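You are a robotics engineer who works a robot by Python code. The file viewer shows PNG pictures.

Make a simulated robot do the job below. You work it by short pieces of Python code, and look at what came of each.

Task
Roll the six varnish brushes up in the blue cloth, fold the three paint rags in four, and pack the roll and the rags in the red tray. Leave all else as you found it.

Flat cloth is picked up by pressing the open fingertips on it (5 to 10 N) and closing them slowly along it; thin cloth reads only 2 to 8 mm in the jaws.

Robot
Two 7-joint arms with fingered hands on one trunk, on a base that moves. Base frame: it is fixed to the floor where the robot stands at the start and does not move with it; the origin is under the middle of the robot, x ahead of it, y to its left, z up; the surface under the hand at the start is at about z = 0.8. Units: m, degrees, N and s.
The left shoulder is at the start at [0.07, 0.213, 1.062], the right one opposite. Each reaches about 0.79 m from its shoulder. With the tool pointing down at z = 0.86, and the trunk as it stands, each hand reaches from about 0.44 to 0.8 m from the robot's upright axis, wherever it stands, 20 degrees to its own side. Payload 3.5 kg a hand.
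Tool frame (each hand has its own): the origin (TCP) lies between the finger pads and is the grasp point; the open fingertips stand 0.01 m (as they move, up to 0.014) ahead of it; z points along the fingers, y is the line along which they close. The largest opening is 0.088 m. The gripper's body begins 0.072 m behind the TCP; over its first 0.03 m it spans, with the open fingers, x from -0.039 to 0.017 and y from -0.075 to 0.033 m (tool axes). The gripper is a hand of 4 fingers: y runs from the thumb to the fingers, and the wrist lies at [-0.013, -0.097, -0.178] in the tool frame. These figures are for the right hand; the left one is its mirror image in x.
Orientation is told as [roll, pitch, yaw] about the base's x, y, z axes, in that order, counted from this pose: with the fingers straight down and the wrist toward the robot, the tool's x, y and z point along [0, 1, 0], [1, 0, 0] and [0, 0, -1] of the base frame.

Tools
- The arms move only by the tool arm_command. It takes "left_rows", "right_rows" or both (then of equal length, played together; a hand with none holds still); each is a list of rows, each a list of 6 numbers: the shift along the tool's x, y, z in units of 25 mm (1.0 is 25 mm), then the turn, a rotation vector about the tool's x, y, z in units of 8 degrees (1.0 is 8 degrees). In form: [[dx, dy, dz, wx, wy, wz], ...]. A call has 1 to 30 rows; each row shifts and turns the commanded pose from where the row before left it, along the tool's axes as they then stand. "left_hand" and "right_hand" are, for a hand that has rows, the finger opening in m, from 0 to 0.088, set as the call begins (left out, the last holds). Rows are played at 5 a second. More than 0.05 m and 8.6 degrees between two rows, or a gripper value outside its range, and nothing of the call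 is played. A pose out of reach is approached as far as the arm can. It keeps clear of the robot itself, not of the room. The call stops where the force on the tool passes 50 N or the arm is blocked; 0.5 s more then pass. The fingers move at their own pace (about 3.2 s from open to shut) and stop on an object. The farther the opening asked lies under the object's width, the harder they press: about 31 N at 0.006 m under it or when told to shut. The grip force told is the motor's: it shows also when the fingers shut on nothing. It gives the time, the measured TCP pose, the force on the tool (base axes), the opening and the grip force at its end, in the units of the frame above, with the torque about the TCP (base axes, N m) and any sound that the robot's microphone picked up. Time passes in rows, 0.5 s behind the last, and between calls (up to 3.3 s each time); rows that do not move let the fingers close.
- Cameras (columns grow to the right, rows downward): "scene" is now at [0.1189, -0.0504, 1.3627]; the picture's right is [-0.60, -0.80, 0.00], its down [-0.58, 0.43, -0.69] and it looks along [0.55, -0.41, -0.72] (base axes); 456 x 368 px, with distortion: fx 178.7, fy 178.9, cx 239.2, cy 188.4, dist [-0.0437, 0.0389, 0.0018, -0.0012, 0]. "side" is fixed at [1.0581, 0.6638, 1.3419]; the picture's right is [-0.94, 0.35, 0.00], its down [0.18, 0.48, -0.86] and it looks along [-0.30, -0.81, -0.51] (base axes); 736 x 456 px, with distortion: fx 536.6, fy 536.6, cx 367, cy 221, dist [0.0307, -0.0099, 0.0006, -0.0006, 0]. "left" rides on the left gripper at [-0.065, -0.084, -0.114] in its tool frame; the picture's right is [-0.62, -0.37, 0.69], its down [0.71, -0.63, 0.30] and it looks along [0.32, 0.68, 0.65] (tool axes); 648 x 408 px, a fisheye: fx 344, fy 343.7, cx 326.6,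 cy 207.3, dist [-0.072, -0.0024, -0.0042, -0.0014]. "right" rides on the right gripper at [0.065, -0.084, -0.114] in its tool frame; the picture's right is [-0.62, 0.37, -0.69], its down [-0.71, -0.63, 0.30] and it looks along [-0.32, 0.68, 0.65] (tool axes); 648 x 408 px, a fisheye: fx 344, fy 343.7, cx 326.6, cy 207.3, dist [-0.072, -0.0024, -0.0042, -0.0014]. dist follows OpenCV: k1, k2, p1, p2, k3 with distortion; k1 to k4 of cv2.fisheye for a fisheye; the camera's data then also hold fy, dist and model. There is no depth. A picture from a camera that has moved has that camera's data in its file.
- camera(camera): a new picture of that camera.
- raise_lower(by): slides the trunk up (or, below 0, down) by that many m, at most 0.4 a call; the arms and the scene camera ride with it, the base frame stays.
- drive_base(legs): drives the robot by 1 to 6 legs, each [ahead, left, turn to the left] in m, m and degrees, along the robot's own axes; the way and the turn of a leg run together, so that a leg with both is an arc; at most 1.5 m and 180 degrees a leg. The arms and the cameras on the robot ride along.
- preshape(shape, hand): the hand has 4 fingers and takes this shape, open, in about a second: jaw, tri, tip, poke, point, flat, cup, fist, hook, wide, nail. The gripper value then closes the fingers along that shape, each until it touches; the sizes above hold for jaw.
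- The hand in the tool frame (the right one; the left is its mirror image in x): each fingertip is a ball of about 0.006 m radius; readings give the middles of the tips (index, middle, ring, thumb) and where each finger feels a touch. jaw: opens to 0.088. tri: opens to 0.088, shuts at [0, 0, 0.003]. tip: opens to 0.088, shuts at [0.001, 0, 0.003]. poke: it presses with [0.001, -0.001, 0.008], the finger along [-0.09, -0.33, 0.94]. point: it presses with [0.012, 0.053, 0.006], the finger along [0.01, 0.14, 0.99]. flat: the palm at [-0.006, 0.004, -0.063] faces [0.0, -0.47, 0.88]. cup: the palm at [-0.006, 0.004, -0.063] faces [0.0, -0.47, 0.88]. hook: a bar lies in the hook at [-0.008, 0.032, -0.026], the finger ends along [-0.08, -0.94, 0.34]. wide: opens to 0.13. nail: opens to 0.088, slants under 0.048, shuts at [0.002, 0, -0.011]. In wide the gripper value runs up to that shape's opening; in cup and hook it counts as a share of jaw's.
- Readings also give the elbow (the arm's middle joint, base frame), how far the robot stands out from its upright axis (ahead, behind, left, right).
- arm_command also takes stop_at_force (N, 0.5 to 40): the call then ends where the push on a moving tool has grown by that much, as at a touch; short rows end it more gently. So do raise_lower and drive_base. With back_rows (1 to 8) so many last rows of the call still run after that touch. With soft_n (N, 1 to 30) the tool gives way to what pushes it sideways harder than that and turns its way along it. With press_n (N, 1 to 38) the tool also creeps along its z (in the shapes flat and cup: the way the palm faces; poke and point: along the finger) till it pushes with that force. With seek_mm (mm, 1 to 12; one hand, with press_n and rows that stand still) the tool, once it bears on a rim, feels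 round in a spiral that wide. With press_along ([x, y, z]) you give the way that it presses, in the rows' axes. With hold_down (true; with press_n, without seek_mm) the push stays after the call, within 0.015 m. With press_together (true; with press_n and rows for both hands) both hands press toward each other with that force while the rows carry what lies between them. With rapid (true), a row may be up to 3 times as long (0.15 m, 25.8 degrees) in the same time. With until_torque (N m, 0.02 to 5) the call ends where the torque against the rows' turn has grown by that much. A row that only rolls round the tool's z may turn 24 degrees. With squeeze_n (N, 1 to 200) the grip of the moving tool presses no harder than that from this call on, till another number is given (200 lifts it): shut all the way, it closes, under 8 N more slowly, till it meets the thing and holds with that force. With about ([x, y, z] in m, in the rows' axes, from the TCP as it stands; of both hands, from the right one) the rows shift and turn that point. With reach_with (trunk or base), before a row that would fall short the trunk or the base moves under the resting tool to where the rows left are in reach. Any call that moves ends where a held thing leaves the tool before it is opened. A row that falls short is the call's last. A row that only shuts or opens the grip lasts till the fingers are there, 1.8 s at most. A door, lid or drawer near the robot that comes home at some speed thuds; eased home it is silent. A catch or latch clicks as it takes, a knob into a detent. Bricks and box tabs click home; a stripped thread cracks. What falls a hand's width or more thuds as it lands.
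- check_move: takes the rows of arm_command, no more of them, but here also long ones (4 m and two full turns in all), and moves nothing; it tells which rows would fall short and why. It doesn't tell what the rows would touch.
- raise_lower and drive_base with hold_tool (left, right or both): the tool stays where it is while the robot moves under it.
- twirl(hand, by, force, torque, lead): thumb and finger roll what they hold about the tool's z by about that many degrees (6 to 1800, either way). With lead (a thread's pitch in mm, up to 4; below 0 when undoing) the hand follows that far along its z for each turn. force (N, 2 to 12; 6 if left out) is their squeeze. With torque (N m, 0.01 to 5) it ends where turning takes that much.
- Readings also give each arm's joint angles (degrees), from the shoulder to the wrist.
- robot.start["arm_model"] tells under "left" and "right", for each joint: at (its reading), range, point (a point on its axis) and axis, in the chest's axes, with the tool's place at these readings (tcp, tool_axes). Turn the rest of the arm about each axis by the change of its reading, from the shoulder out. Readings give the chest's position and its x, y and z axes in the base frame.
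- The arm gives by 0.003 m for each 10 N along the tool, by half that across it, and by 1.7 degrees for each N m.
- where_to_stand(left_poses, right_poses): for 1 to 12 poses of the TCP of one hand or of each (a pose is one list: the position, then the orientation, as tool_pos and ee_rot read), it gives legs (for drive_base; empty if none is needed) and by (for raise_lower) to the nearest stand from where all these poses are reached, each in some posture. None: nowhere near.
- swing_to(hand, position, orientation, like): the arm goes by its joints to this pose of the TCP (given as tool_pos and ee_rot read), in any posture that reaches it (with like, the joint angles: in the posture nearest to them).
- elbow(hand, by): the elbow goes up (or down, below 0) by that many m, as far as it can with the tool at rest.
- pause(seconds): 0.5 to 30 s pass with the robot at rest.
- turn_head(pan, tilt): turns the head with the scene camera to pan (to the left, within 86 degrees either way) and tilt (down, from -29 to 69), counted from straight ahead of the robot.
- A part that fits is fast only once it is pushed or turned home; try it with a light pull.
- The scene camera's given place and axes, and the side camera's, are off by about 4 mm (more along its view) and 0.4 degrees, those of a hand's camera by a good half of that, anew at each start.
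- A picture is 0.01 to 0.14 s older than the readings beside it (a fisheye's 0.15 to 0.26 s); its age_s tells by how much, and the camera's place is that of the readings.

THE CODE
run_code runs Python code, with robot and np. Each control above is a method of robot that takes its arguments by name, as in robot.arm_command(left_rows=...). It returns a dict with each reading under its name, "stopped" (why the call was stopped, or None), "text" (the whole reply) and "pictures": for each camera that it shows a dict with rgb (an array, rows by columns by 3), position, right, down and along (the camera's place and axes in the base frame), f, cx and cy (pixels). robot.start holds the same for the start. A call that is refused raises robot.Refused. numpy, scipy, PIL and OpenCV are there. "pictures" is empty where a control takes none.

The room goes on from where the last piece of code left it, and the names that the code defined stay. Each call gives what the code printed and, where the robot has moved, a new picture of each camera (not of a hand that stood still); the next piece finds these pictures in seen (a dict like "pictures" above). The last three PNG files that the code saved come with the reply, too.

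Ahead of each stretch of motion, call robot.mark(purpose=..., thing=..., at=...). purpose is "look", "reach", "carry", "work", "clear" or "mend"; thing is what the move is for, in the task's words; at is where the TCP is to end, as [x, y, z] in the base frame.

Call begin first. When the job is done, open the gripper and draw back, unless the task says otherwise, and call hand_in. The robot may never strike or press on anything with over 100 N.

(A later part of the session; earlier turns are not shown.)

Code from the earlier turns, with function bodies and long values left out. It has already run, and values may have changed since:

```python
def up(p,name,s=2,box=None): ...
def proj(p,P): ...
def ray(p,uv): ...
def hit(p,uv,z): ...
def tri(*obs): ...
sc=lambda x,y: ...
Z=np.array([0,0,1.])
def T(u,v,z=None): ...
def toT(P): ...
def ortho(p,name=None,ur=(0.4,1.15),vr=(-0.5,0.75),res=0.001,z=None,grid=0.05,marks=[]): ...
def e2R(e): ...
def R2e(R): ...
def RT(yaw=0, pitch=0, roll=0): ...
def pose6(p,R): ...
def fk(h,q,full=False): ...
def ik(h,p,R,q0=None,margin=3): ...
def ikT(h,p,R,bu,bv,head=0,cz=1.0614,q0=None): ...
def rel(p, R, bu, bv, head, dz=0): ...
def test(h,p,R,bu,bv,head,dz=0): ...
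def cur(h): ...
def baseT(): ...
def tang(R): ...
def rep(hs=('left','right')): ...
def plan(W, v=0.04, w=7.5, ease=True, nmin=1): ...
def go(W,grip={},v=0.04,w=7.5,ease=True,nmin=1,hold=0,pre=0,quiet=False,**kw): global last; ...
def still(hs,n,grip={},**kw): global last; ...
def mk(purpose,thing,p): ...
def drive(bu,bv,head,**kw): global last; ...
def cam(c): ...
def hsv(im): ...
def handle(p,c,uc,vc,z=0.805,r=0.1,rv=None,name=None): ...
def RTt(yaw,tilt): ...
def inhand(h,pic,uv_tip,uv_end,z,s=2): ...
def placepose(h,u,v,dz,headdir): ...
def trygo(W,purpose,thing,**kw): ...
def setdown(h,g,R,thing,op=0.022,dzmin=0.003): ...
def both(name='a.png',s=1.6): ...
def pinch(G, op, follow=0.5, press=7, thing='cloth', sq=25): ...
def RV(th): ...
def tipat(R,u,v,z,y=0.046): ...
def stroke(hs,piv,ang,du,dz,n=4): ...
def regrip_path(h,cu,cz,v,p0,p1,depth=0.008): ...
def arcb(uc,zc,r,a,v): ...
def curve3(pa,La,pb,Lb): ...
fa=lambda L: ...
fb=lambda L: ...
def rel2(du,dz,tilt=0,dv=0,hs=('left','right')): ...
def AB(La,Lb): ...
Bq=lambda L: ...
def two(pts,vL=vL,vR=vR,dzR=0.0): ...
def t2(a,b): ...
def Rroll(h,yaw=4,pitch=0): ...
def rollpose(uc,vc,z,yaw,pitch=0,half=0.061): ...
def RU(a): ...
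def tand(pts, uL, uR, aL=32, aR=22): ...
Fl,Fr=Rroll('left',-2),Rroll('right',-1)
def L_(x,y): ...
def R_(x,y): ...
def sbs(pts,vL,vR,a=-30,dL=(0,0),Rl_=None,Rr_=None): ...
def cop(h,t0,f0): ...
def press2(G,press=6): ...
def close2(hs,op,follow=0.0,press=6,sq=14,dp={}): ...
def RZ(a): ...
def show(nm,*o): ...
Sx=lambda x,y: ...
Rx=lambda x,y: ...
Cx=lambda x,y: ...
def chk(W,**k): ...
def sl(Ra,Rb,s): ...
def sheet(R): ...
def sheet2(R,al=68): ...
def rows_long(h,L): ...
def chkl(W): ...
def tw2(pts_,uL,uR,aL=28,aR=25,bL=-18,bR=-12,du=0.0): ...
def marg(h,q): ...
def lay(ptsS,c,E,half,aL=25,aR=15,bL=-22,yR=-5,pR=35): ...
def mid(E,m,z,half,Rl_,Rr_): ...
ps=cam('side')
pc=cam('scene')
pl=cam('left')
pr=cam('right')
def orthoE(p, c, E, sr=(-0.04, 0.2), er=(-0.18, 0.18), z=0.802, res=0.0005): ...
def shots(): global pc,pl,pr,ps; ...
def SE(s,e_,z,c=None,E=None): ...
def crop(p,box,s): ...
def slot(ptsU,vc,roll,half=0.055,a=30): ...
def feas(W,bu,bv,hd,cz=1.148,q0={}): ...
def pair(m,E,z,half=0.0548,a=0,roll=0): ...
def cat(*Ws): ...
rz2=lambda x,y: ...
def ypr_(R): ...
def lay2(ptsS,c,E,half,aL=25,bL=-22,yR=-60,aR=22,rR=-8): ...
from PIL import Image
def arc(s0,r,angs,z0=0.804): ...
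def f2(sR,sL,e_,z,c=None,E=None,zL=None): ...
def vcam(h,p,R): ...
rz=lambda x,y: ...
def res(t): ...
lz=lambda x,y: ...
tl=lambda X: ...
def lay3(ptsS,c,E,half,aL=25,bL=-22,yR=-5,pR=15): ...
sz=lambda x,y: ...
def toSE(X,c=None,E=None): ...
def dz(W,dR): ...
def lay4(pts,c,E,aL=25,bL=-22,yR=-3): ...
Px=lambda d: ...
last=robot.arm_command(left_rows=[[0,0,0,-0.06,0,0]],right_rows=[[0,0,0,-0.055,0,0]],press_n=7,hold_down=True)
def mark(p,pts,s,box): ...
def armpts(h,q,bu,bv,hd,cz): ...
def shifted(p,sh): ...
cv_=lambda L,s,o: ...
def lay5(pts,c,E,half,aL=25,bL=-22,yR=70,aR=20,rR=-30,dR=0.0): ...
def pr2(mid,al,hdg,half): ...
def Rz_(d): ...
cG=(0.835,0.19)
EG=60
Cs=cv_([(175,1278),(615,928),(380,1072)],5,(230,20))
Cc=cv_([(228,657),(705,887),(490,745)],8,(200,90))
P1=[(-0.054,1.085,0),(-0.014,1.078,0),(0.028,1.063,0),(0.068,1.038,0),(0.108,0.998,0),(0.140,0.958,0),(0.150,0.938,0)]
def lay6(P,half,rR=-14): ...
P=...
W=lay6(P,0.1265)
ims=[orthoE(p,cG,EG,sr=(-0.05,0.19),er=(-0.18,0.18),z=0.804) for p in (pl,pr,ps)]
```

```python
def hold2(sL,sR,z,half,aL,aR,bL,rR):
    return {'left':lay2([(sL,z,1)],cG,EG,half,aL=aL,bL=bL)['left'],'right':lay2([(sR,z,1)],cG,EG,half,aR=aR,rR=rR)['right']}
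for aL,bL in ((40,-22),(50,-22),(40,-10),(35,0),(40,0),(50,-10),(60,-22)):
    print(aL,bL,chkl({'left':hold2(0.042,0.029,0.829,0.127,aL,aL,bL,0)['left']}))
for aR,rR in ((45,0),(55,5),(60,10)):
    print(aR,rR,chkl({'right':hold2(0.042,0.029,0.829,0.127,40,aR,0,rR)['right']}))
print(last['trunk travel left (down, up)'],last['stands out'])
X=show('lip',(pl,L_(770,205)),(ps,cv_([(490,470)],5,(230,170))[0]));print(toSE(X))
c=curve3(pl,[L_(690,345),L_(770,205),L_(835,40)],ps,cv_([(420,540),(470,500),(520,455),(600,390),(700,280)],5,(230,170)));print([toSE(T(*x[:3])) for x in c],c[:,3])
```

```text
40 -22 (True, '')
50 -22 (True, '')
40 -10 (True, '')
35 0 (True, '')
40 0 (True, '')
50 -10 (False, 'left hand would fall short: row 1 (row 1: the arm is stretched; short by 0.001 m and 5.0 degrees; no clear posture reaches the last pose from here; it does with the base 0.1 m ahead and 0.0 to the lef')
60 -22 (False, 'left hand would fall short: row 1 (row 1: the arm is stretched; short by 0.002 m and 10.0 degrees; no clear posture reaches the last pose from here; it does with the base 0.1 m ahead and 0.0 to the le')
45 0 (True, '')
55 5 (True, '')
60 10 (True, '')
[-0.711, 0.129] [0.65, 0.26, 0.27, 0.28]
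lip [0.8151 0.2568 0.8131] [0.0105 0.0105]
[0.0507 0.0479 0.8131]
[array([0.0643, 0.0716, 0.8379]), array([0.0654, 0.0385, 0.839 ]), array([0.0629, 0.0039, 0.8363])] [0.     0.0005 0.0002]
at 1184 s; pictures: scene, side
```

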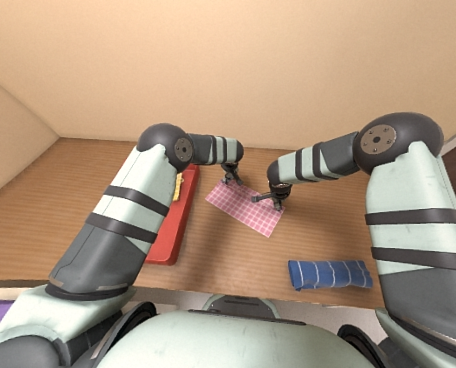

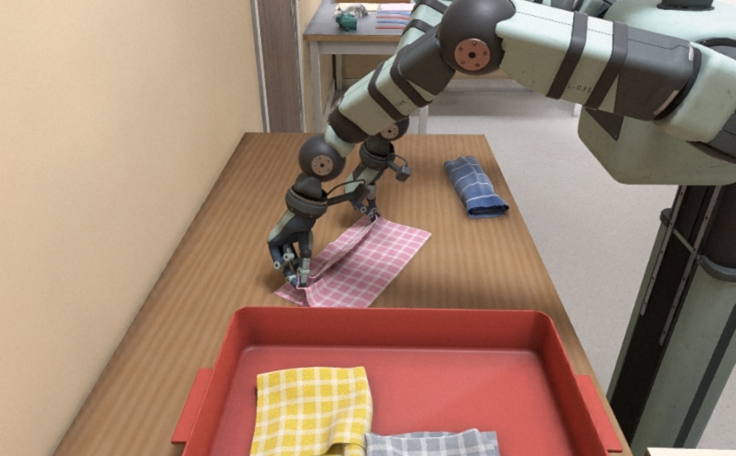

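```python
W=hold2(0.041,0.028,0.828,0.127,41,52,-3,3)
ok=trygo(W,'work','pink paint rag, first fold',v=0.005,w=5,hold=1)
print(last['left_fingertips'],last['right_fingertips'])
shots();both()
ims=[orthoE(p,cG,EG,sr=(-0.05,0.19),er=(-0.18,0.18),z=0.804) for p in (pl,pr,ps)]
Image.fromarray(np.hstack(ims)).save('o.png')
up(ps,'side_z.png',5,(230,170,450,320))
```

```text
L t 1186.2 uvz [0.8653 0.32   0.8278] ypr [-29.9 -41.    3.4] F [-0.8, -0.6, -1.4] gap 0.0 grip 14.2 q [87, -14, 4, 18, 27, -70, -43] {}
R t 1186.2 uvz [0.748  0.0935 0.828 ] ypr [ -0. -52.   3.] F [0.3, 1.9, 0.3] gap 0.0 grip 13.8 q [106, 3, 30, 68, 39, -49, -16] {}
[[-0.0093, 0.0012, 0.0032], [0.007, 0.0001, 0.0034], [0.0213, -0.0043, -0.0549], [-0.0012, -0.0052, 0.0029]] [[0.0093, 0.0041, 0.0038], [-0.0091, -0.0004, 0.0032], [-0.0218, -0.0044, -0.0545], [0.0007, -0.0014, 0.0029]]
at 1187 s; pictures: scene, right, left, side, a.png, o.png, side_z.png
```

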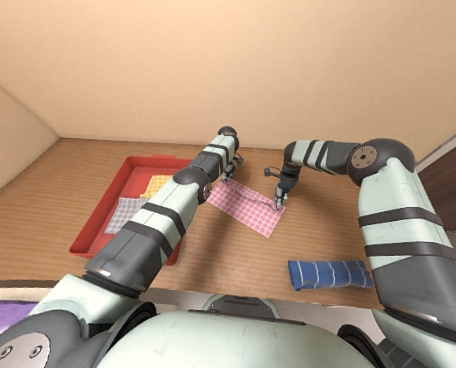

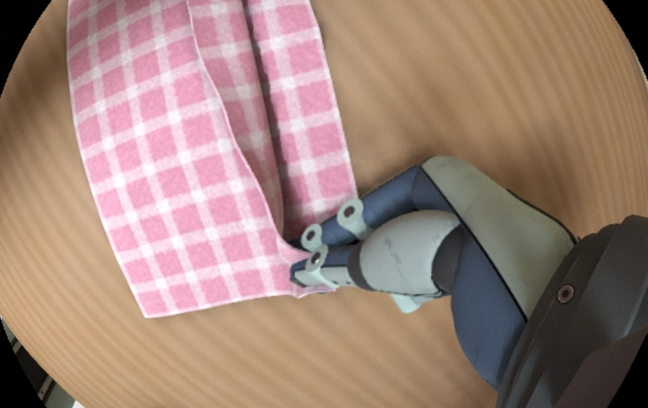

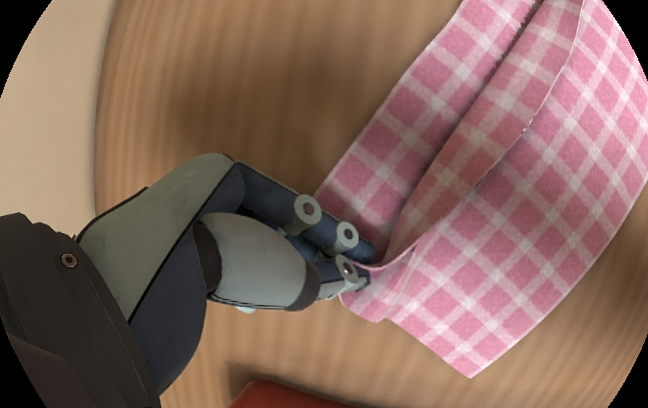

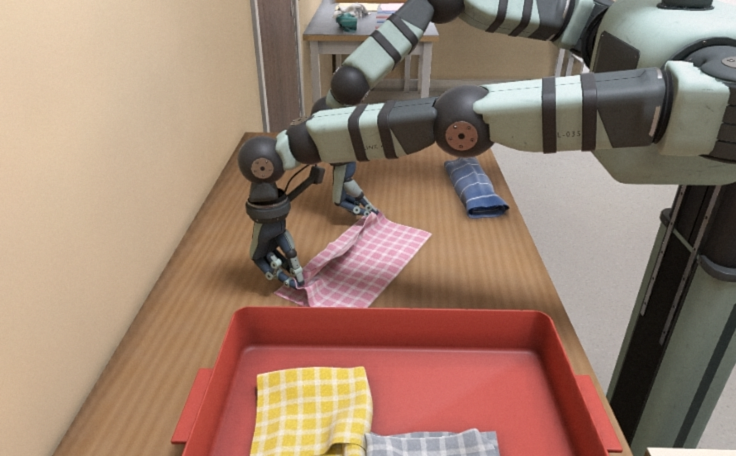

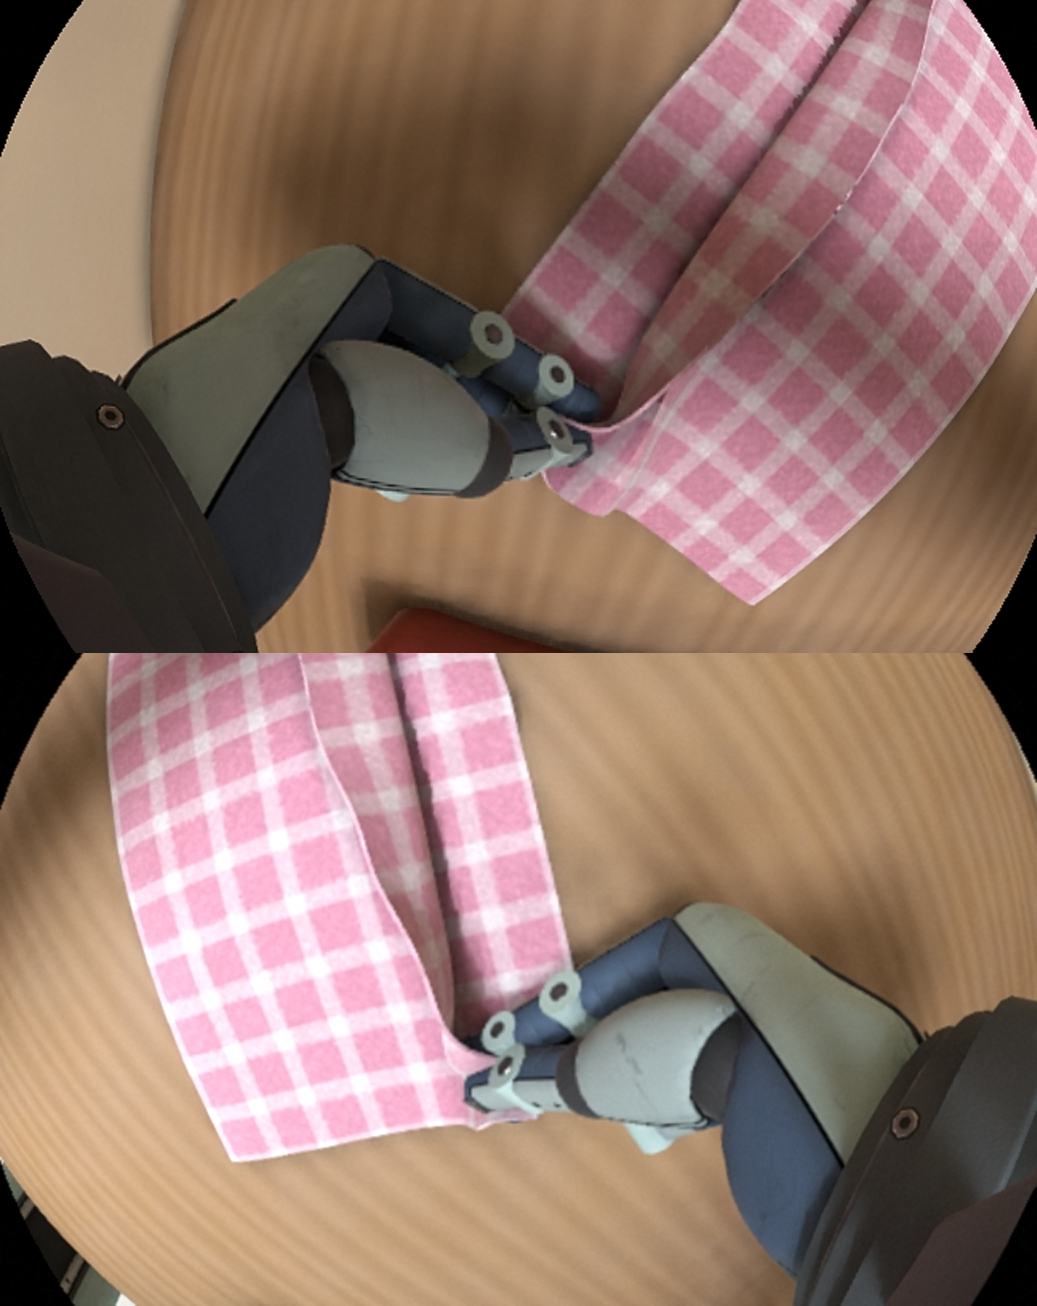

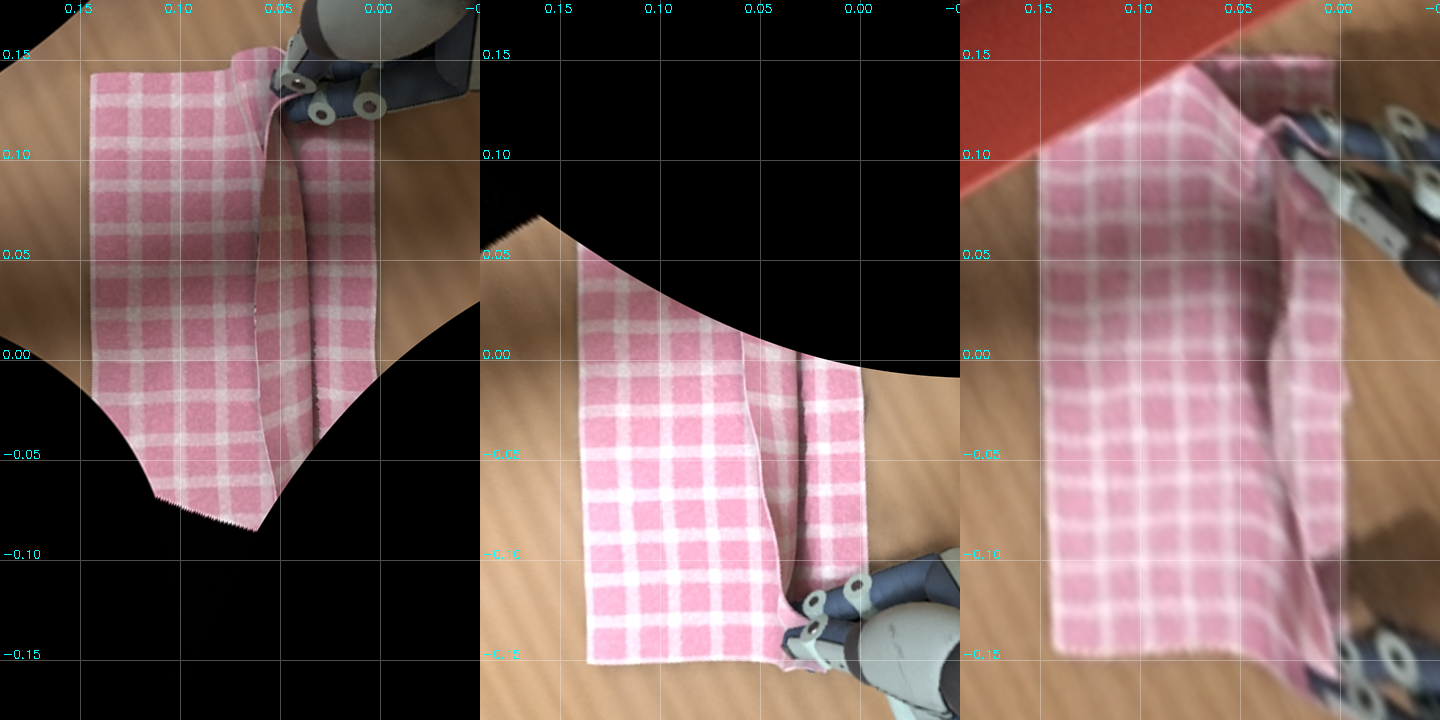

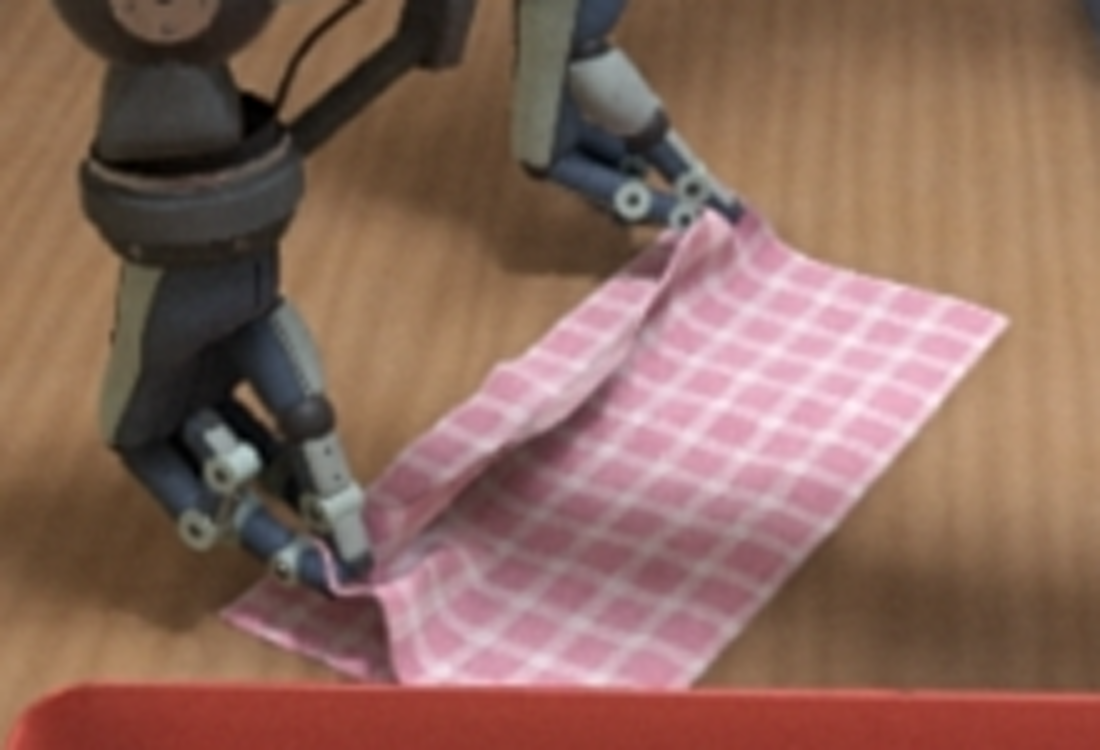

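```python
W=hold2(0.027,0.014,0.826,0.1305,36,50,-3,3);print(chk(W,v=0.003))
ok=trygo(W,'work','pink paint rag, first fold',v=0.003,w=5,hold=1)
print(last['left_fingertips'],last['right_fingertips'])
shots();both()
ims=[orthoE(p,cG,EG,sr=(-0.05,0.19),er=(-0.18,0.18),z=0.804) for p in (pl,pr,ps)]
Image.fromarray(np.hstack(ims)).save('o.png')
up(ps,'side_z.png',5,(230,170,450,320))
```

```text
(True, '')
L t 1188.1 uvz [0.8765 0.3162 0.8263] ypr [-30.1 -36.    2.7] F [-2.1, -1.7, -1.3] gap 0.0 grip 13.8 q [92, -12, 12, 26, 28, -61, -45] {}
R t 1188.1 uvz [0.7576 0.0846 0.8261] ypr [  0.2 -50.2   3.3] F [1.8, 3.2, 0.2] gap 0.0 grip 13.9 q [106, 4, 29, 68, 38, -48, -17] {}
[[-0.0093, 0.0012, 0.0032], [0.0067, -0.001, 0.0043], [0.0213, -0.0043, -0.0549], [-0.0012, -0.0052, 0.0029]] [[0.0093, 0.0041, 0.0038], [-0.0091, -0.0004, 0.0032], [-0.0218, -0.0044, -0.0545], [0.0007, -0.0014, 0.0029]]
at 1188 s; pictures: scene, right, left, side, a.png, o.png, side_z.png
```

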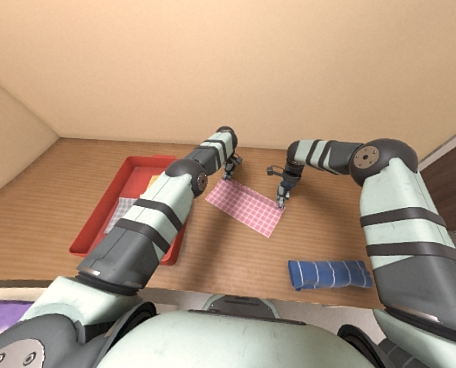

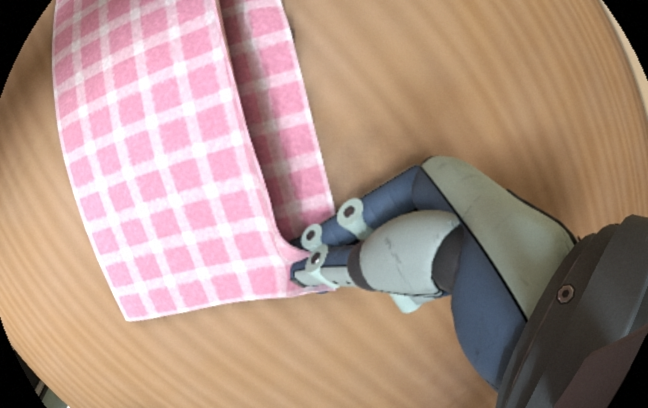

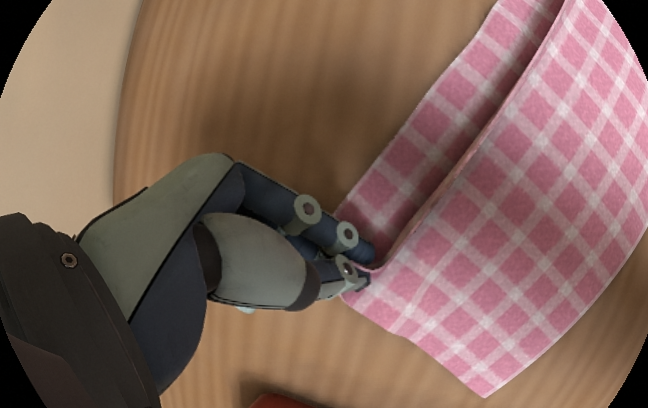

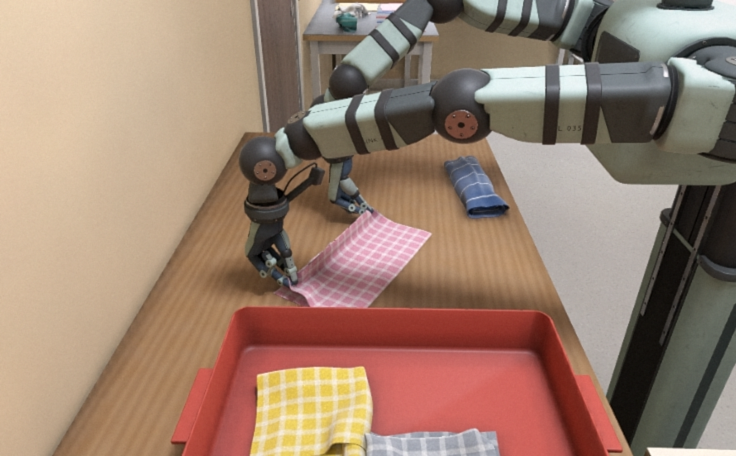

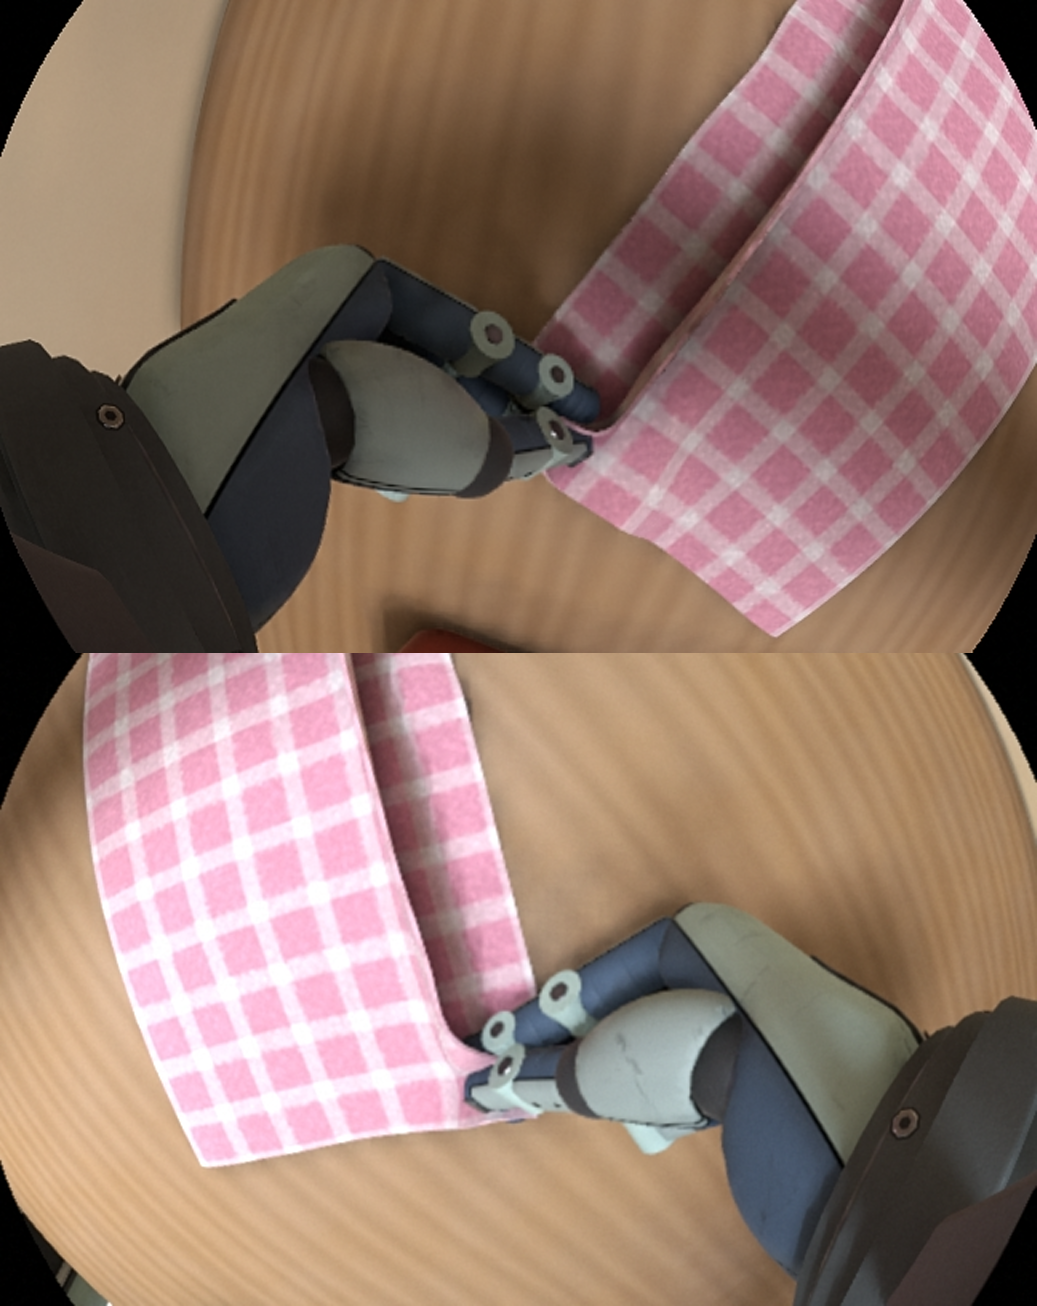

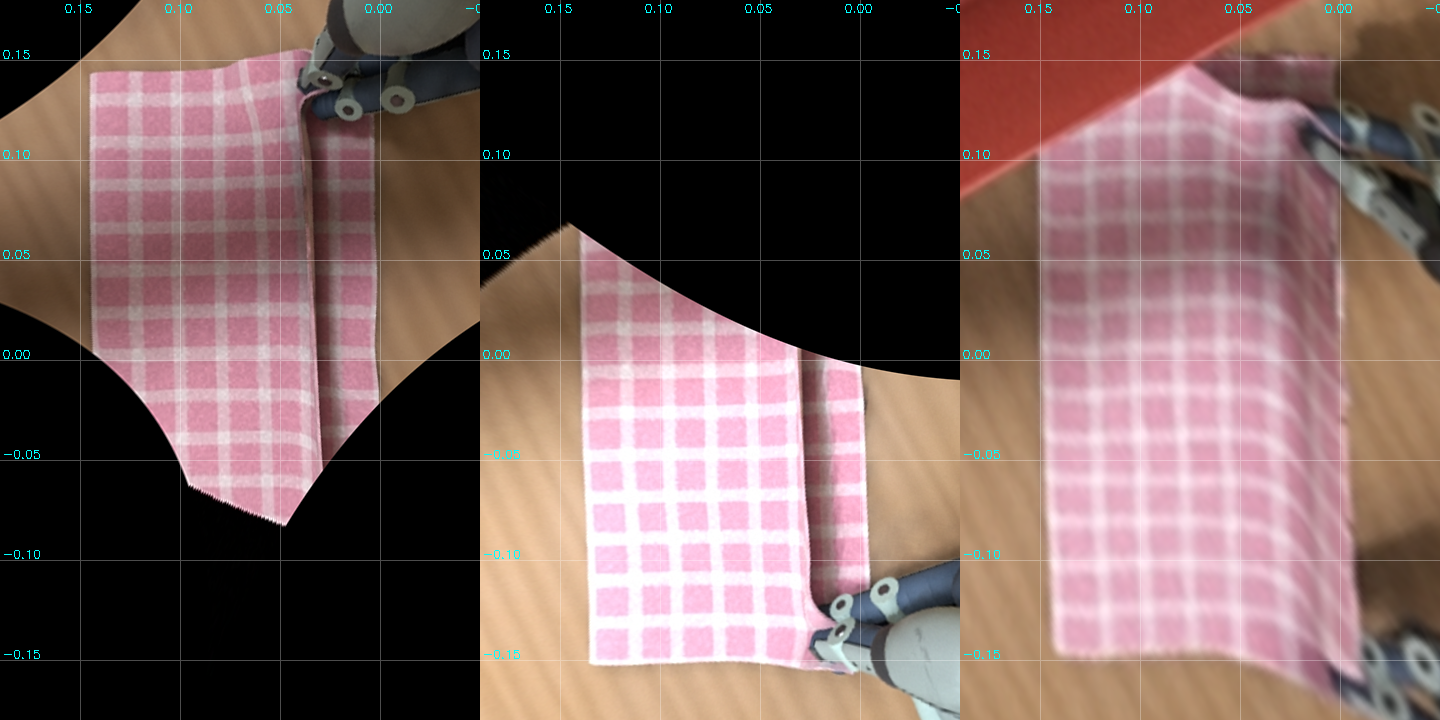

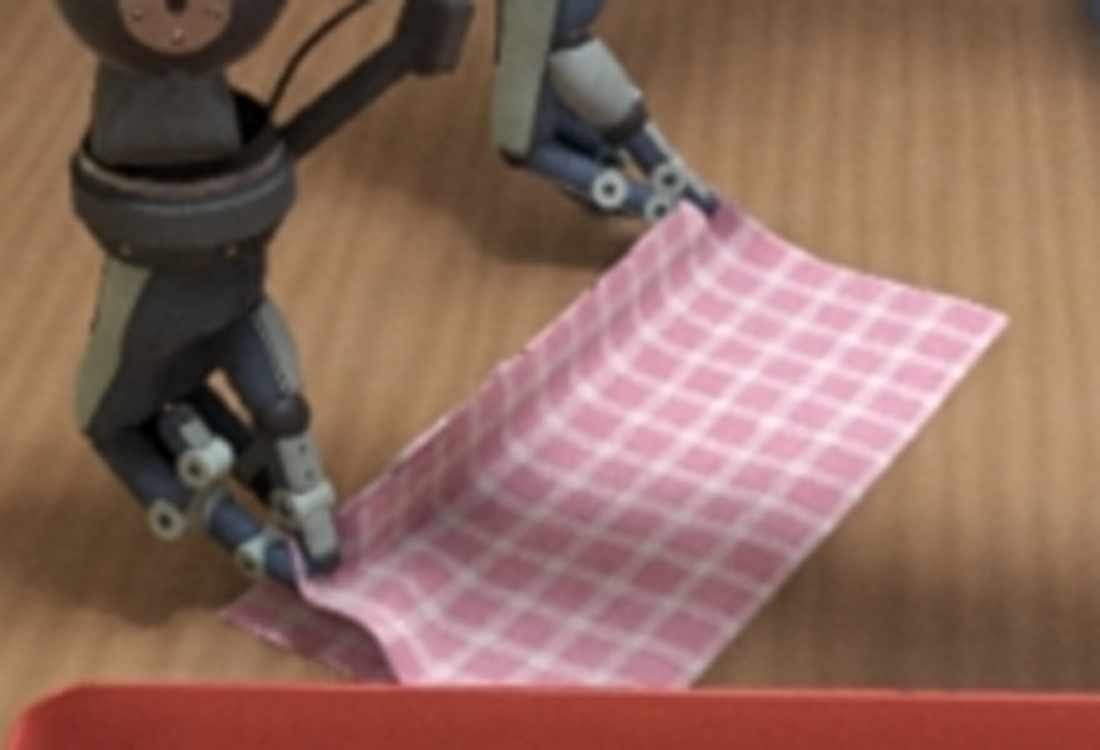

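```python
Wa=hold2(0.017,0.004,0.828,0.1295,28,42,-9,0);Wb=hold2(-0.003,-0.016,0.843,0.128,17,28,-18,-5)
Wc={'left':[(SE(0.045,0.085,0.89),sl(Wb['left'][0][1],RZ(EG)@Fl,0.4))],'right':[(SE(-0.005,-0.085,0.89),sl(Wb['right'][0][1],RZ(EG)@Fr,0.4))]}
Wpre=f2(0.010,0.127,-0.002,0.865)
W=cat(Wa,Wb,Wc,Wpre);print(chkl(W))
ok=trygo(W,'reach','pink paint rag, middle line for the second fold',grip={'left':0.034,'right':0.034},v=[0.0026,0.009,0.022,0.022],w=7,pre=1)
shots();both()
ims=[orthoE(p,cG,EG,sr=(-0.05,0.19),er=(-0.18,0.18),z=0.803) for p in (pl,pr,ps)]
Image.fromarray(np.hstack(ims)).save('o.png')
up(ps,'side_z.png',5,(230,170,450,320))
```

```text
(True, '')
L t 1193.4 uvz [0.7221 0.2522 0.8646] ypr [50.9  0.2 -7.2] F [-0.8, -0.2, -0.6] gap 0.0342 grip 0.0 q [117, -15, 50, 106, 73, 1, 77] {}
R t 1193.4 uvz [0.825  0.1923 0.8649] ypr [68.8  0.2  6.8] F [0.8, 1.2, 0.3] gap 0.0344 grip 0.0 q [109, 11, 34, 76, -1, -28, -67] {}
at 1193 s; pictures: scene, right, left, side, a.png, o.png, side_z.png
```

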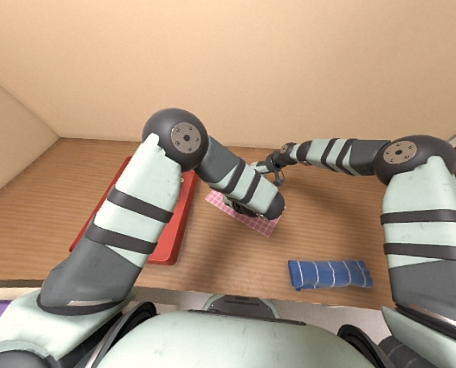

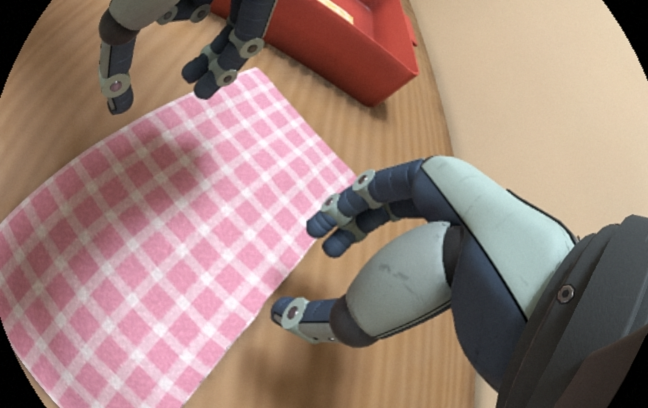

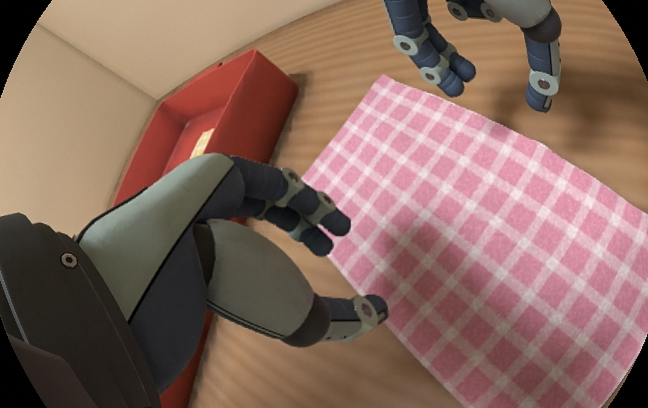

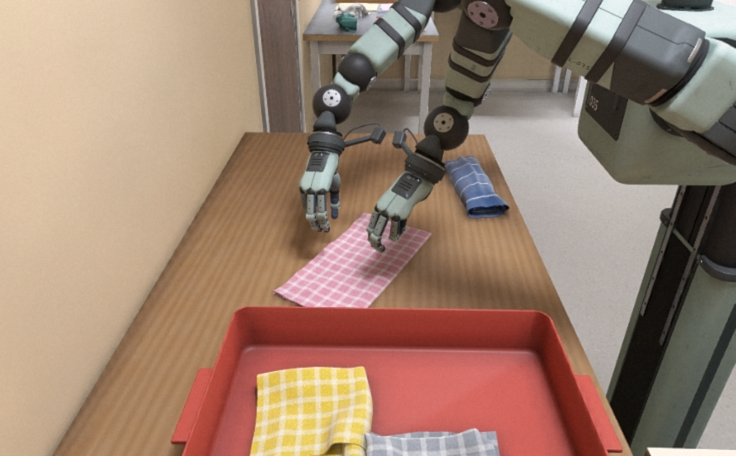

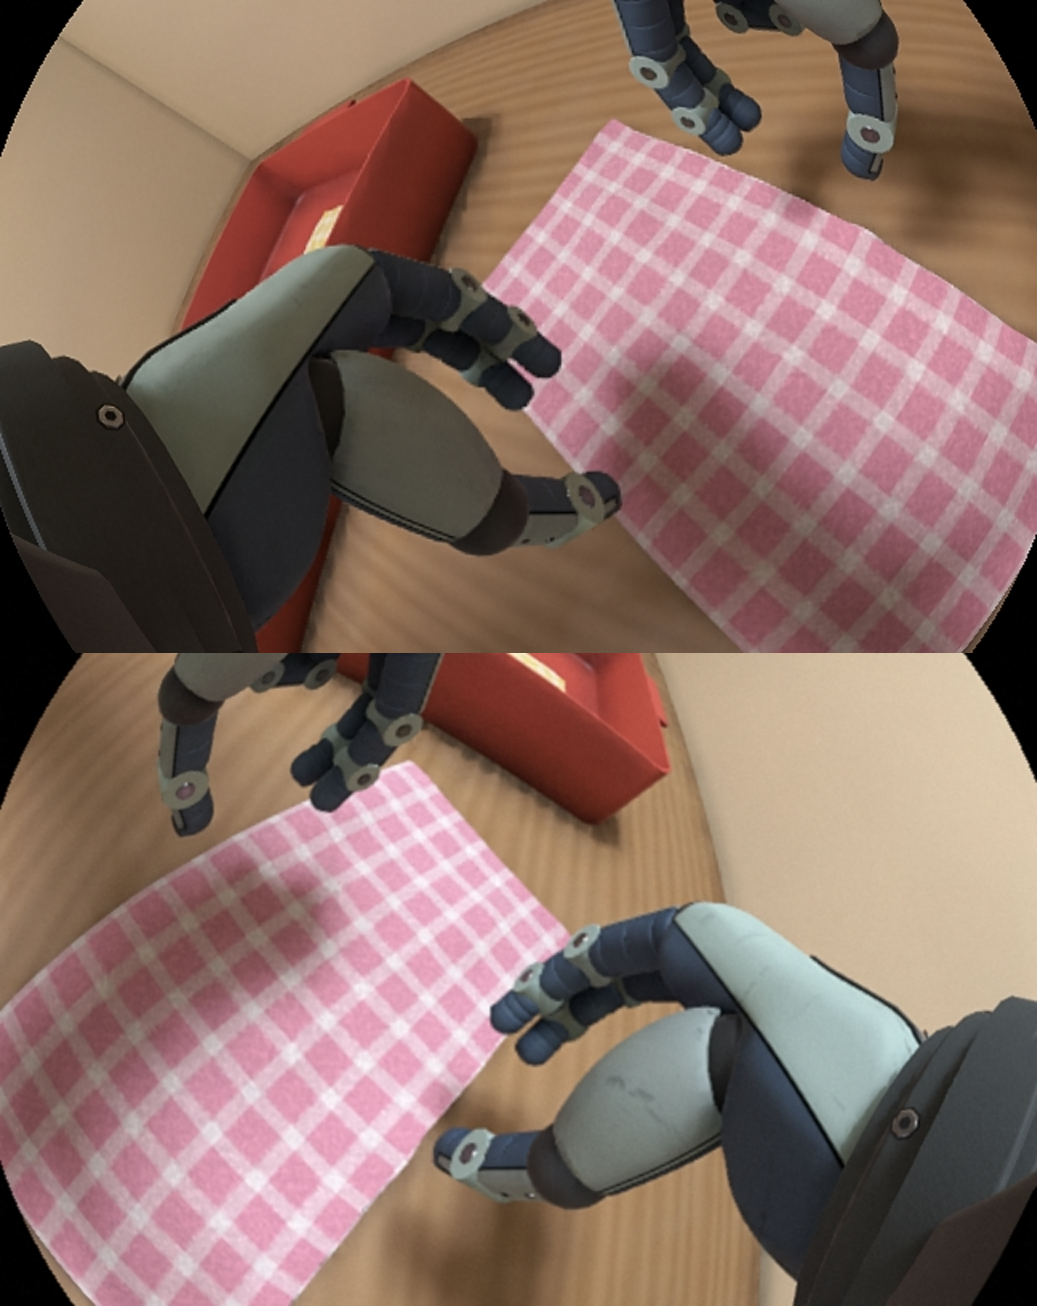

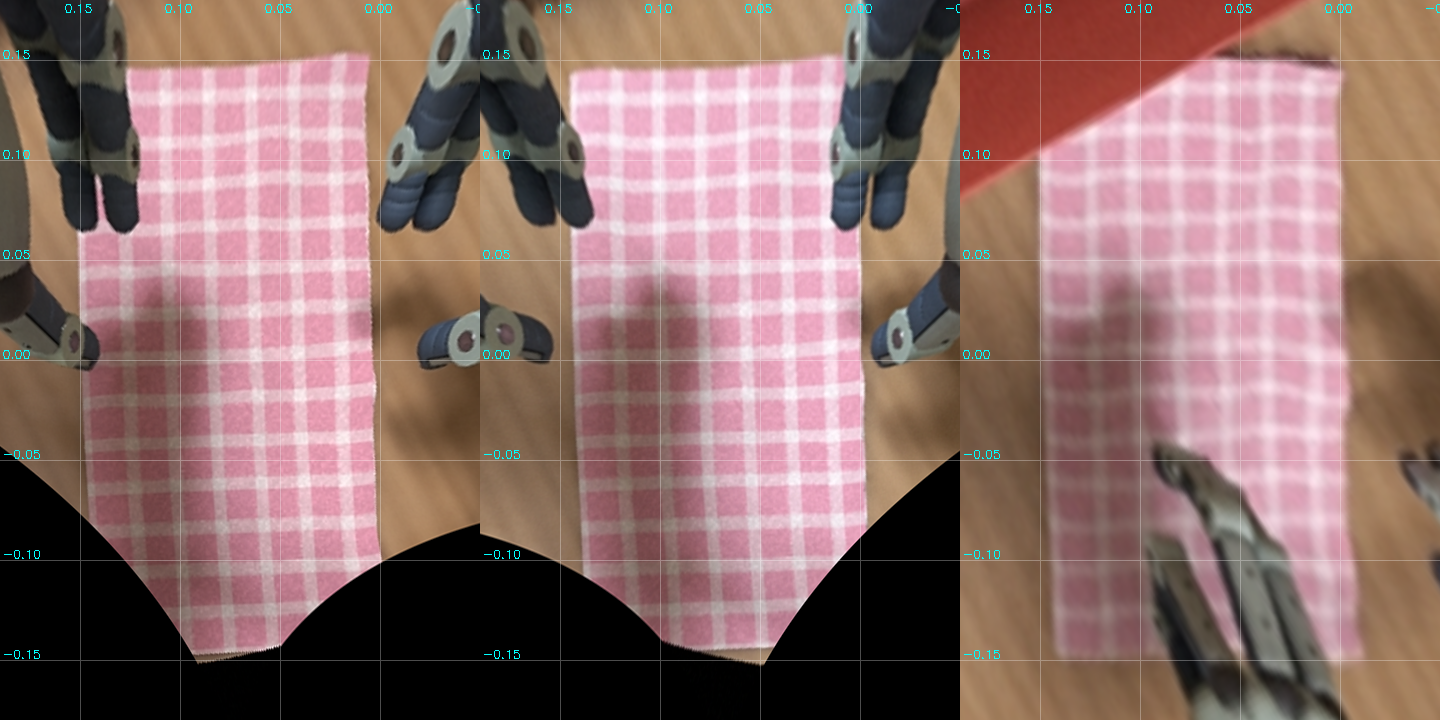

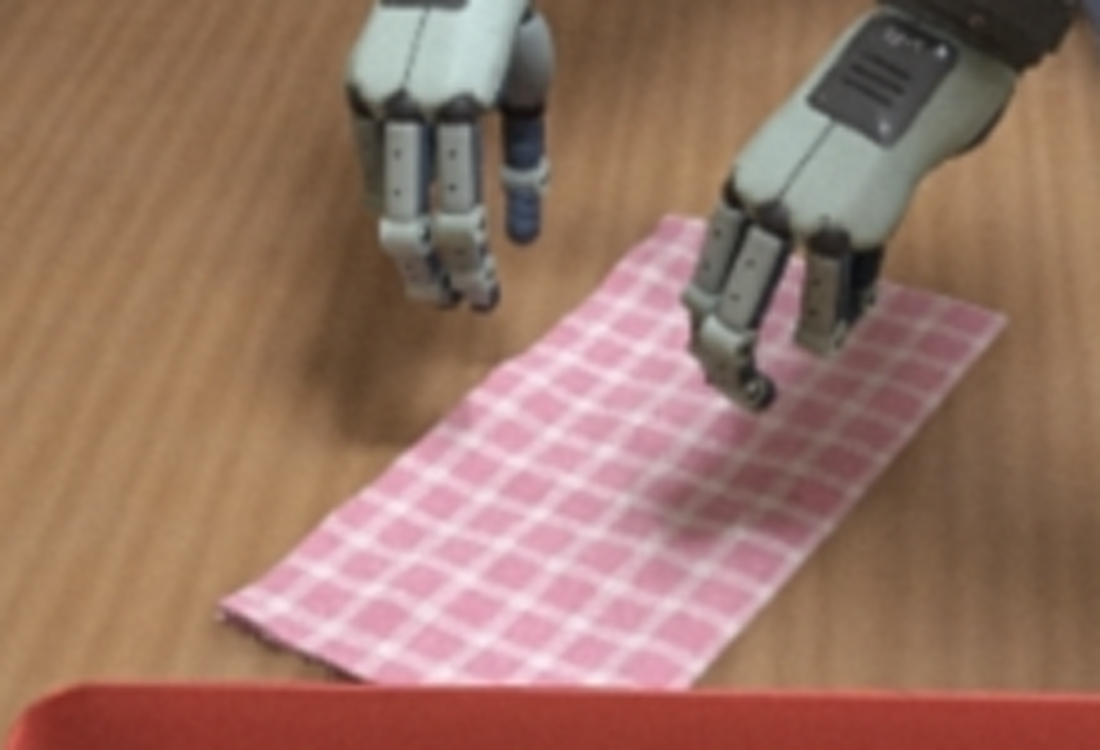

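```python
G={'left':(SE(0.1325,0.0,0.8135),RZ(EG)@Fl@Px(0.5)),'right':(SE(0.0135,0.0,0.8135),RZ(EG-2)@Fr@Px(1.0))}
mk('reach','pink paint rag, middle line',G['right'][0])
go({h:[(G[h][0]+0.012*Z,G[h][1])] for h in G},v=0.016,quiet=True)
b0=press2(G,6)
shots();both()
```

```text
L t 1196.4 uvz [0.7209 0.256  0.8095] ypr [51.1  0.8 -7.2] F [-2.0, 0.3, 7.9] gap 0.0348 grip 0.0 q [109, -18, 43, 100, 71, 6, 78] {}
R t 1196.4 uvz [0.8227 0.1976 0.8099] ypr [66.9  0.9  6.8] F [0.9, 0.6, 6.5] gap 0.0348 grip 0.0 q [101, 9, 33, 72, -4, -23, -68] {}
left cop x,y,F [ 0.0059 -0.0072  8.3542] half 0.023399999999999997
right cop x,y,F [-0.0069 -0.0167  6.3324] half 0.023399999999999997
at 1197 s; pictures: scene, right, left, side, a.png
```

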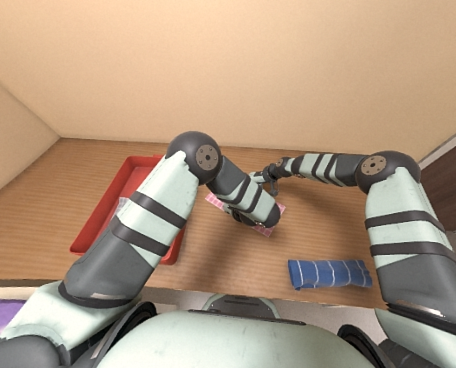

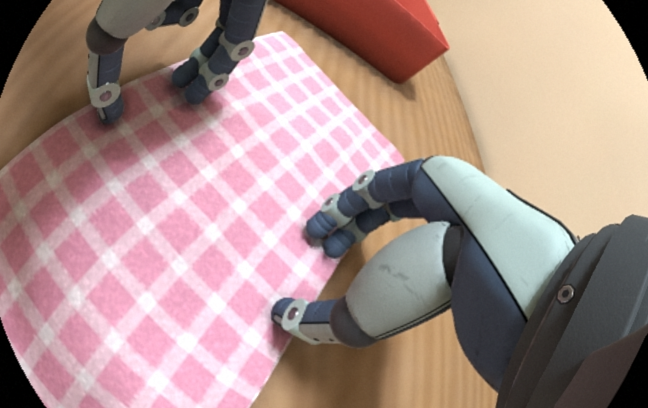

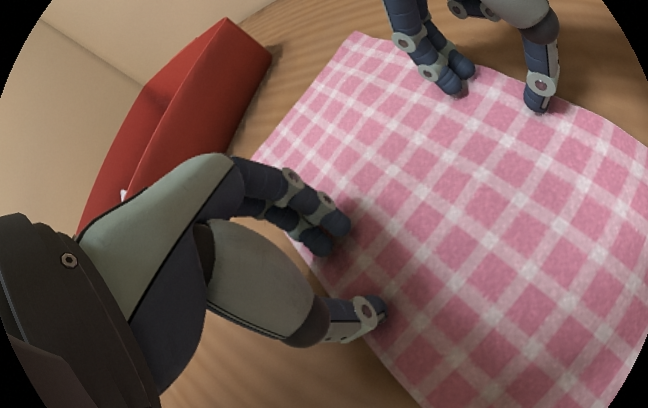

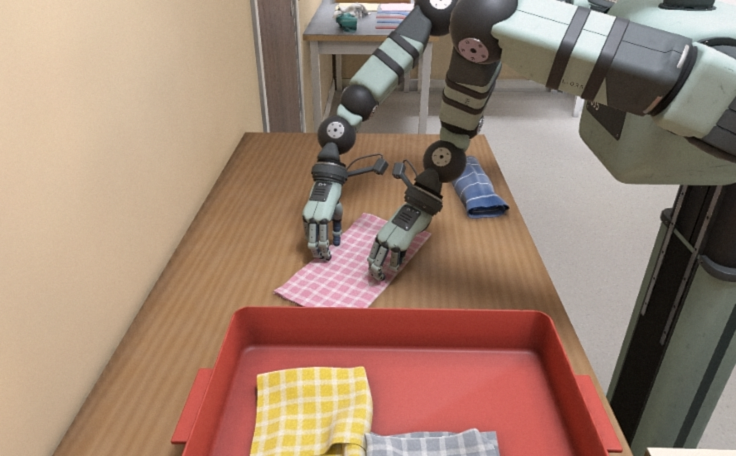

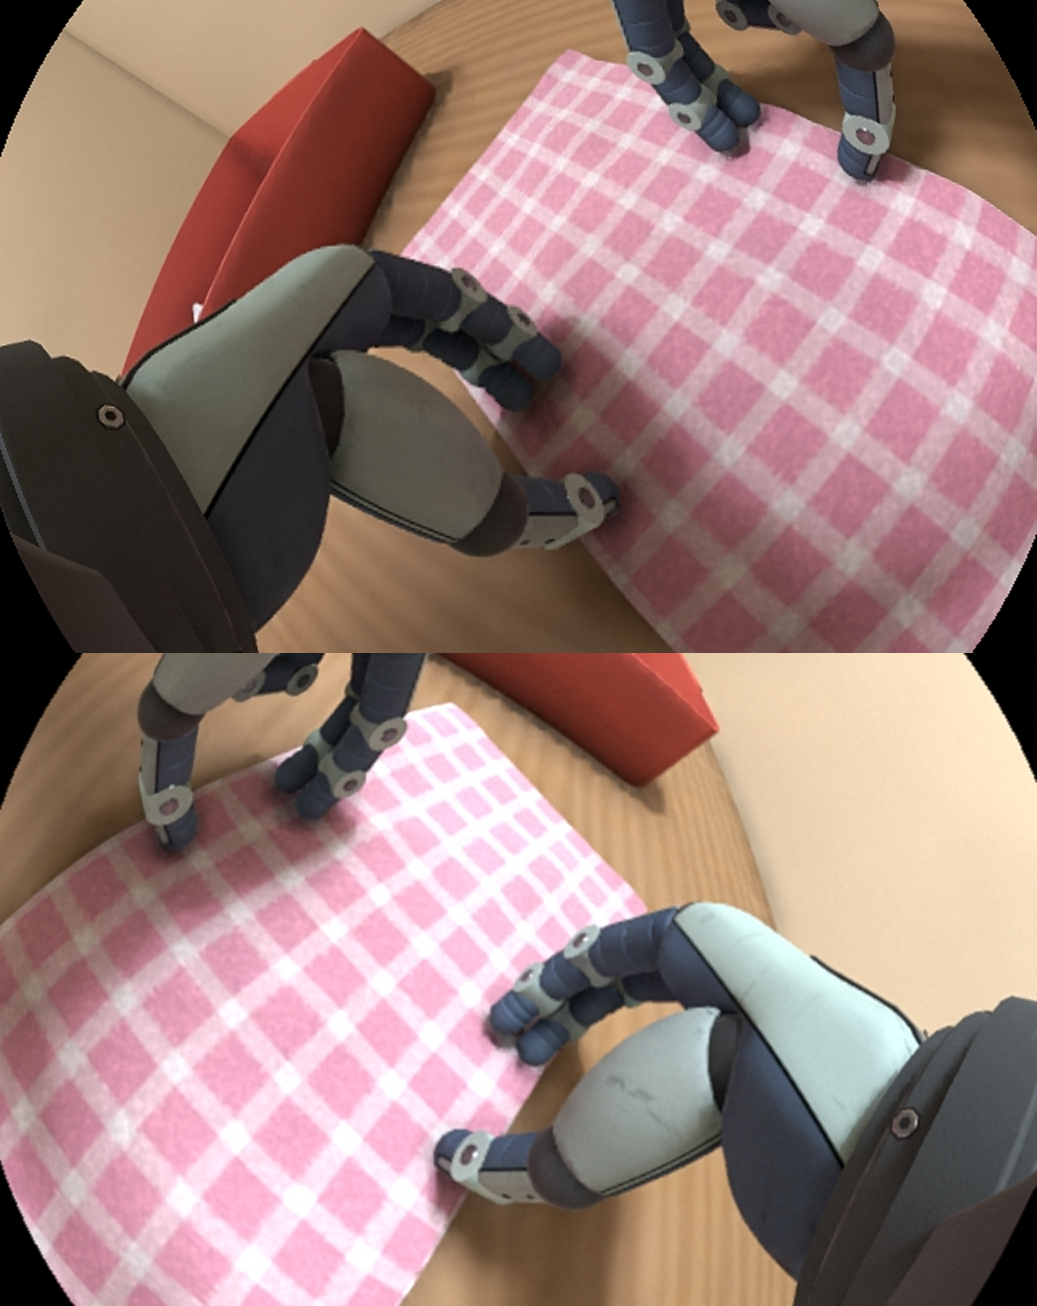

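```python
mk('work','pink paint rag, pinch the middle line',cur('right')[0])
last=robot.arm_command(left_rows=[[0,0,0,0.025,0,0],[0]*6],right_rows=[[0,0,0,0.06,0,0],[0]*6],press_n=6,hold_down=True)
cc={h:cop(h,*b0[h]) for h in ('left','right')};print({h:np.round(c,4) for h,c in cc.items()})
if all(abs(c[1])<0.0135 for c in cc.values()):
    close2(['left','right'],0.034,0,6,14)
    shots();both()
    up(ps,'side_z.png',6,(260,190,440,310))
```

```text
{'left': array([0.0171, 0.0176, 5.6927]), 'right': array([-0.0106,  0.0055,  7.0287])}
at 1197 s; pictures: scene, side
```

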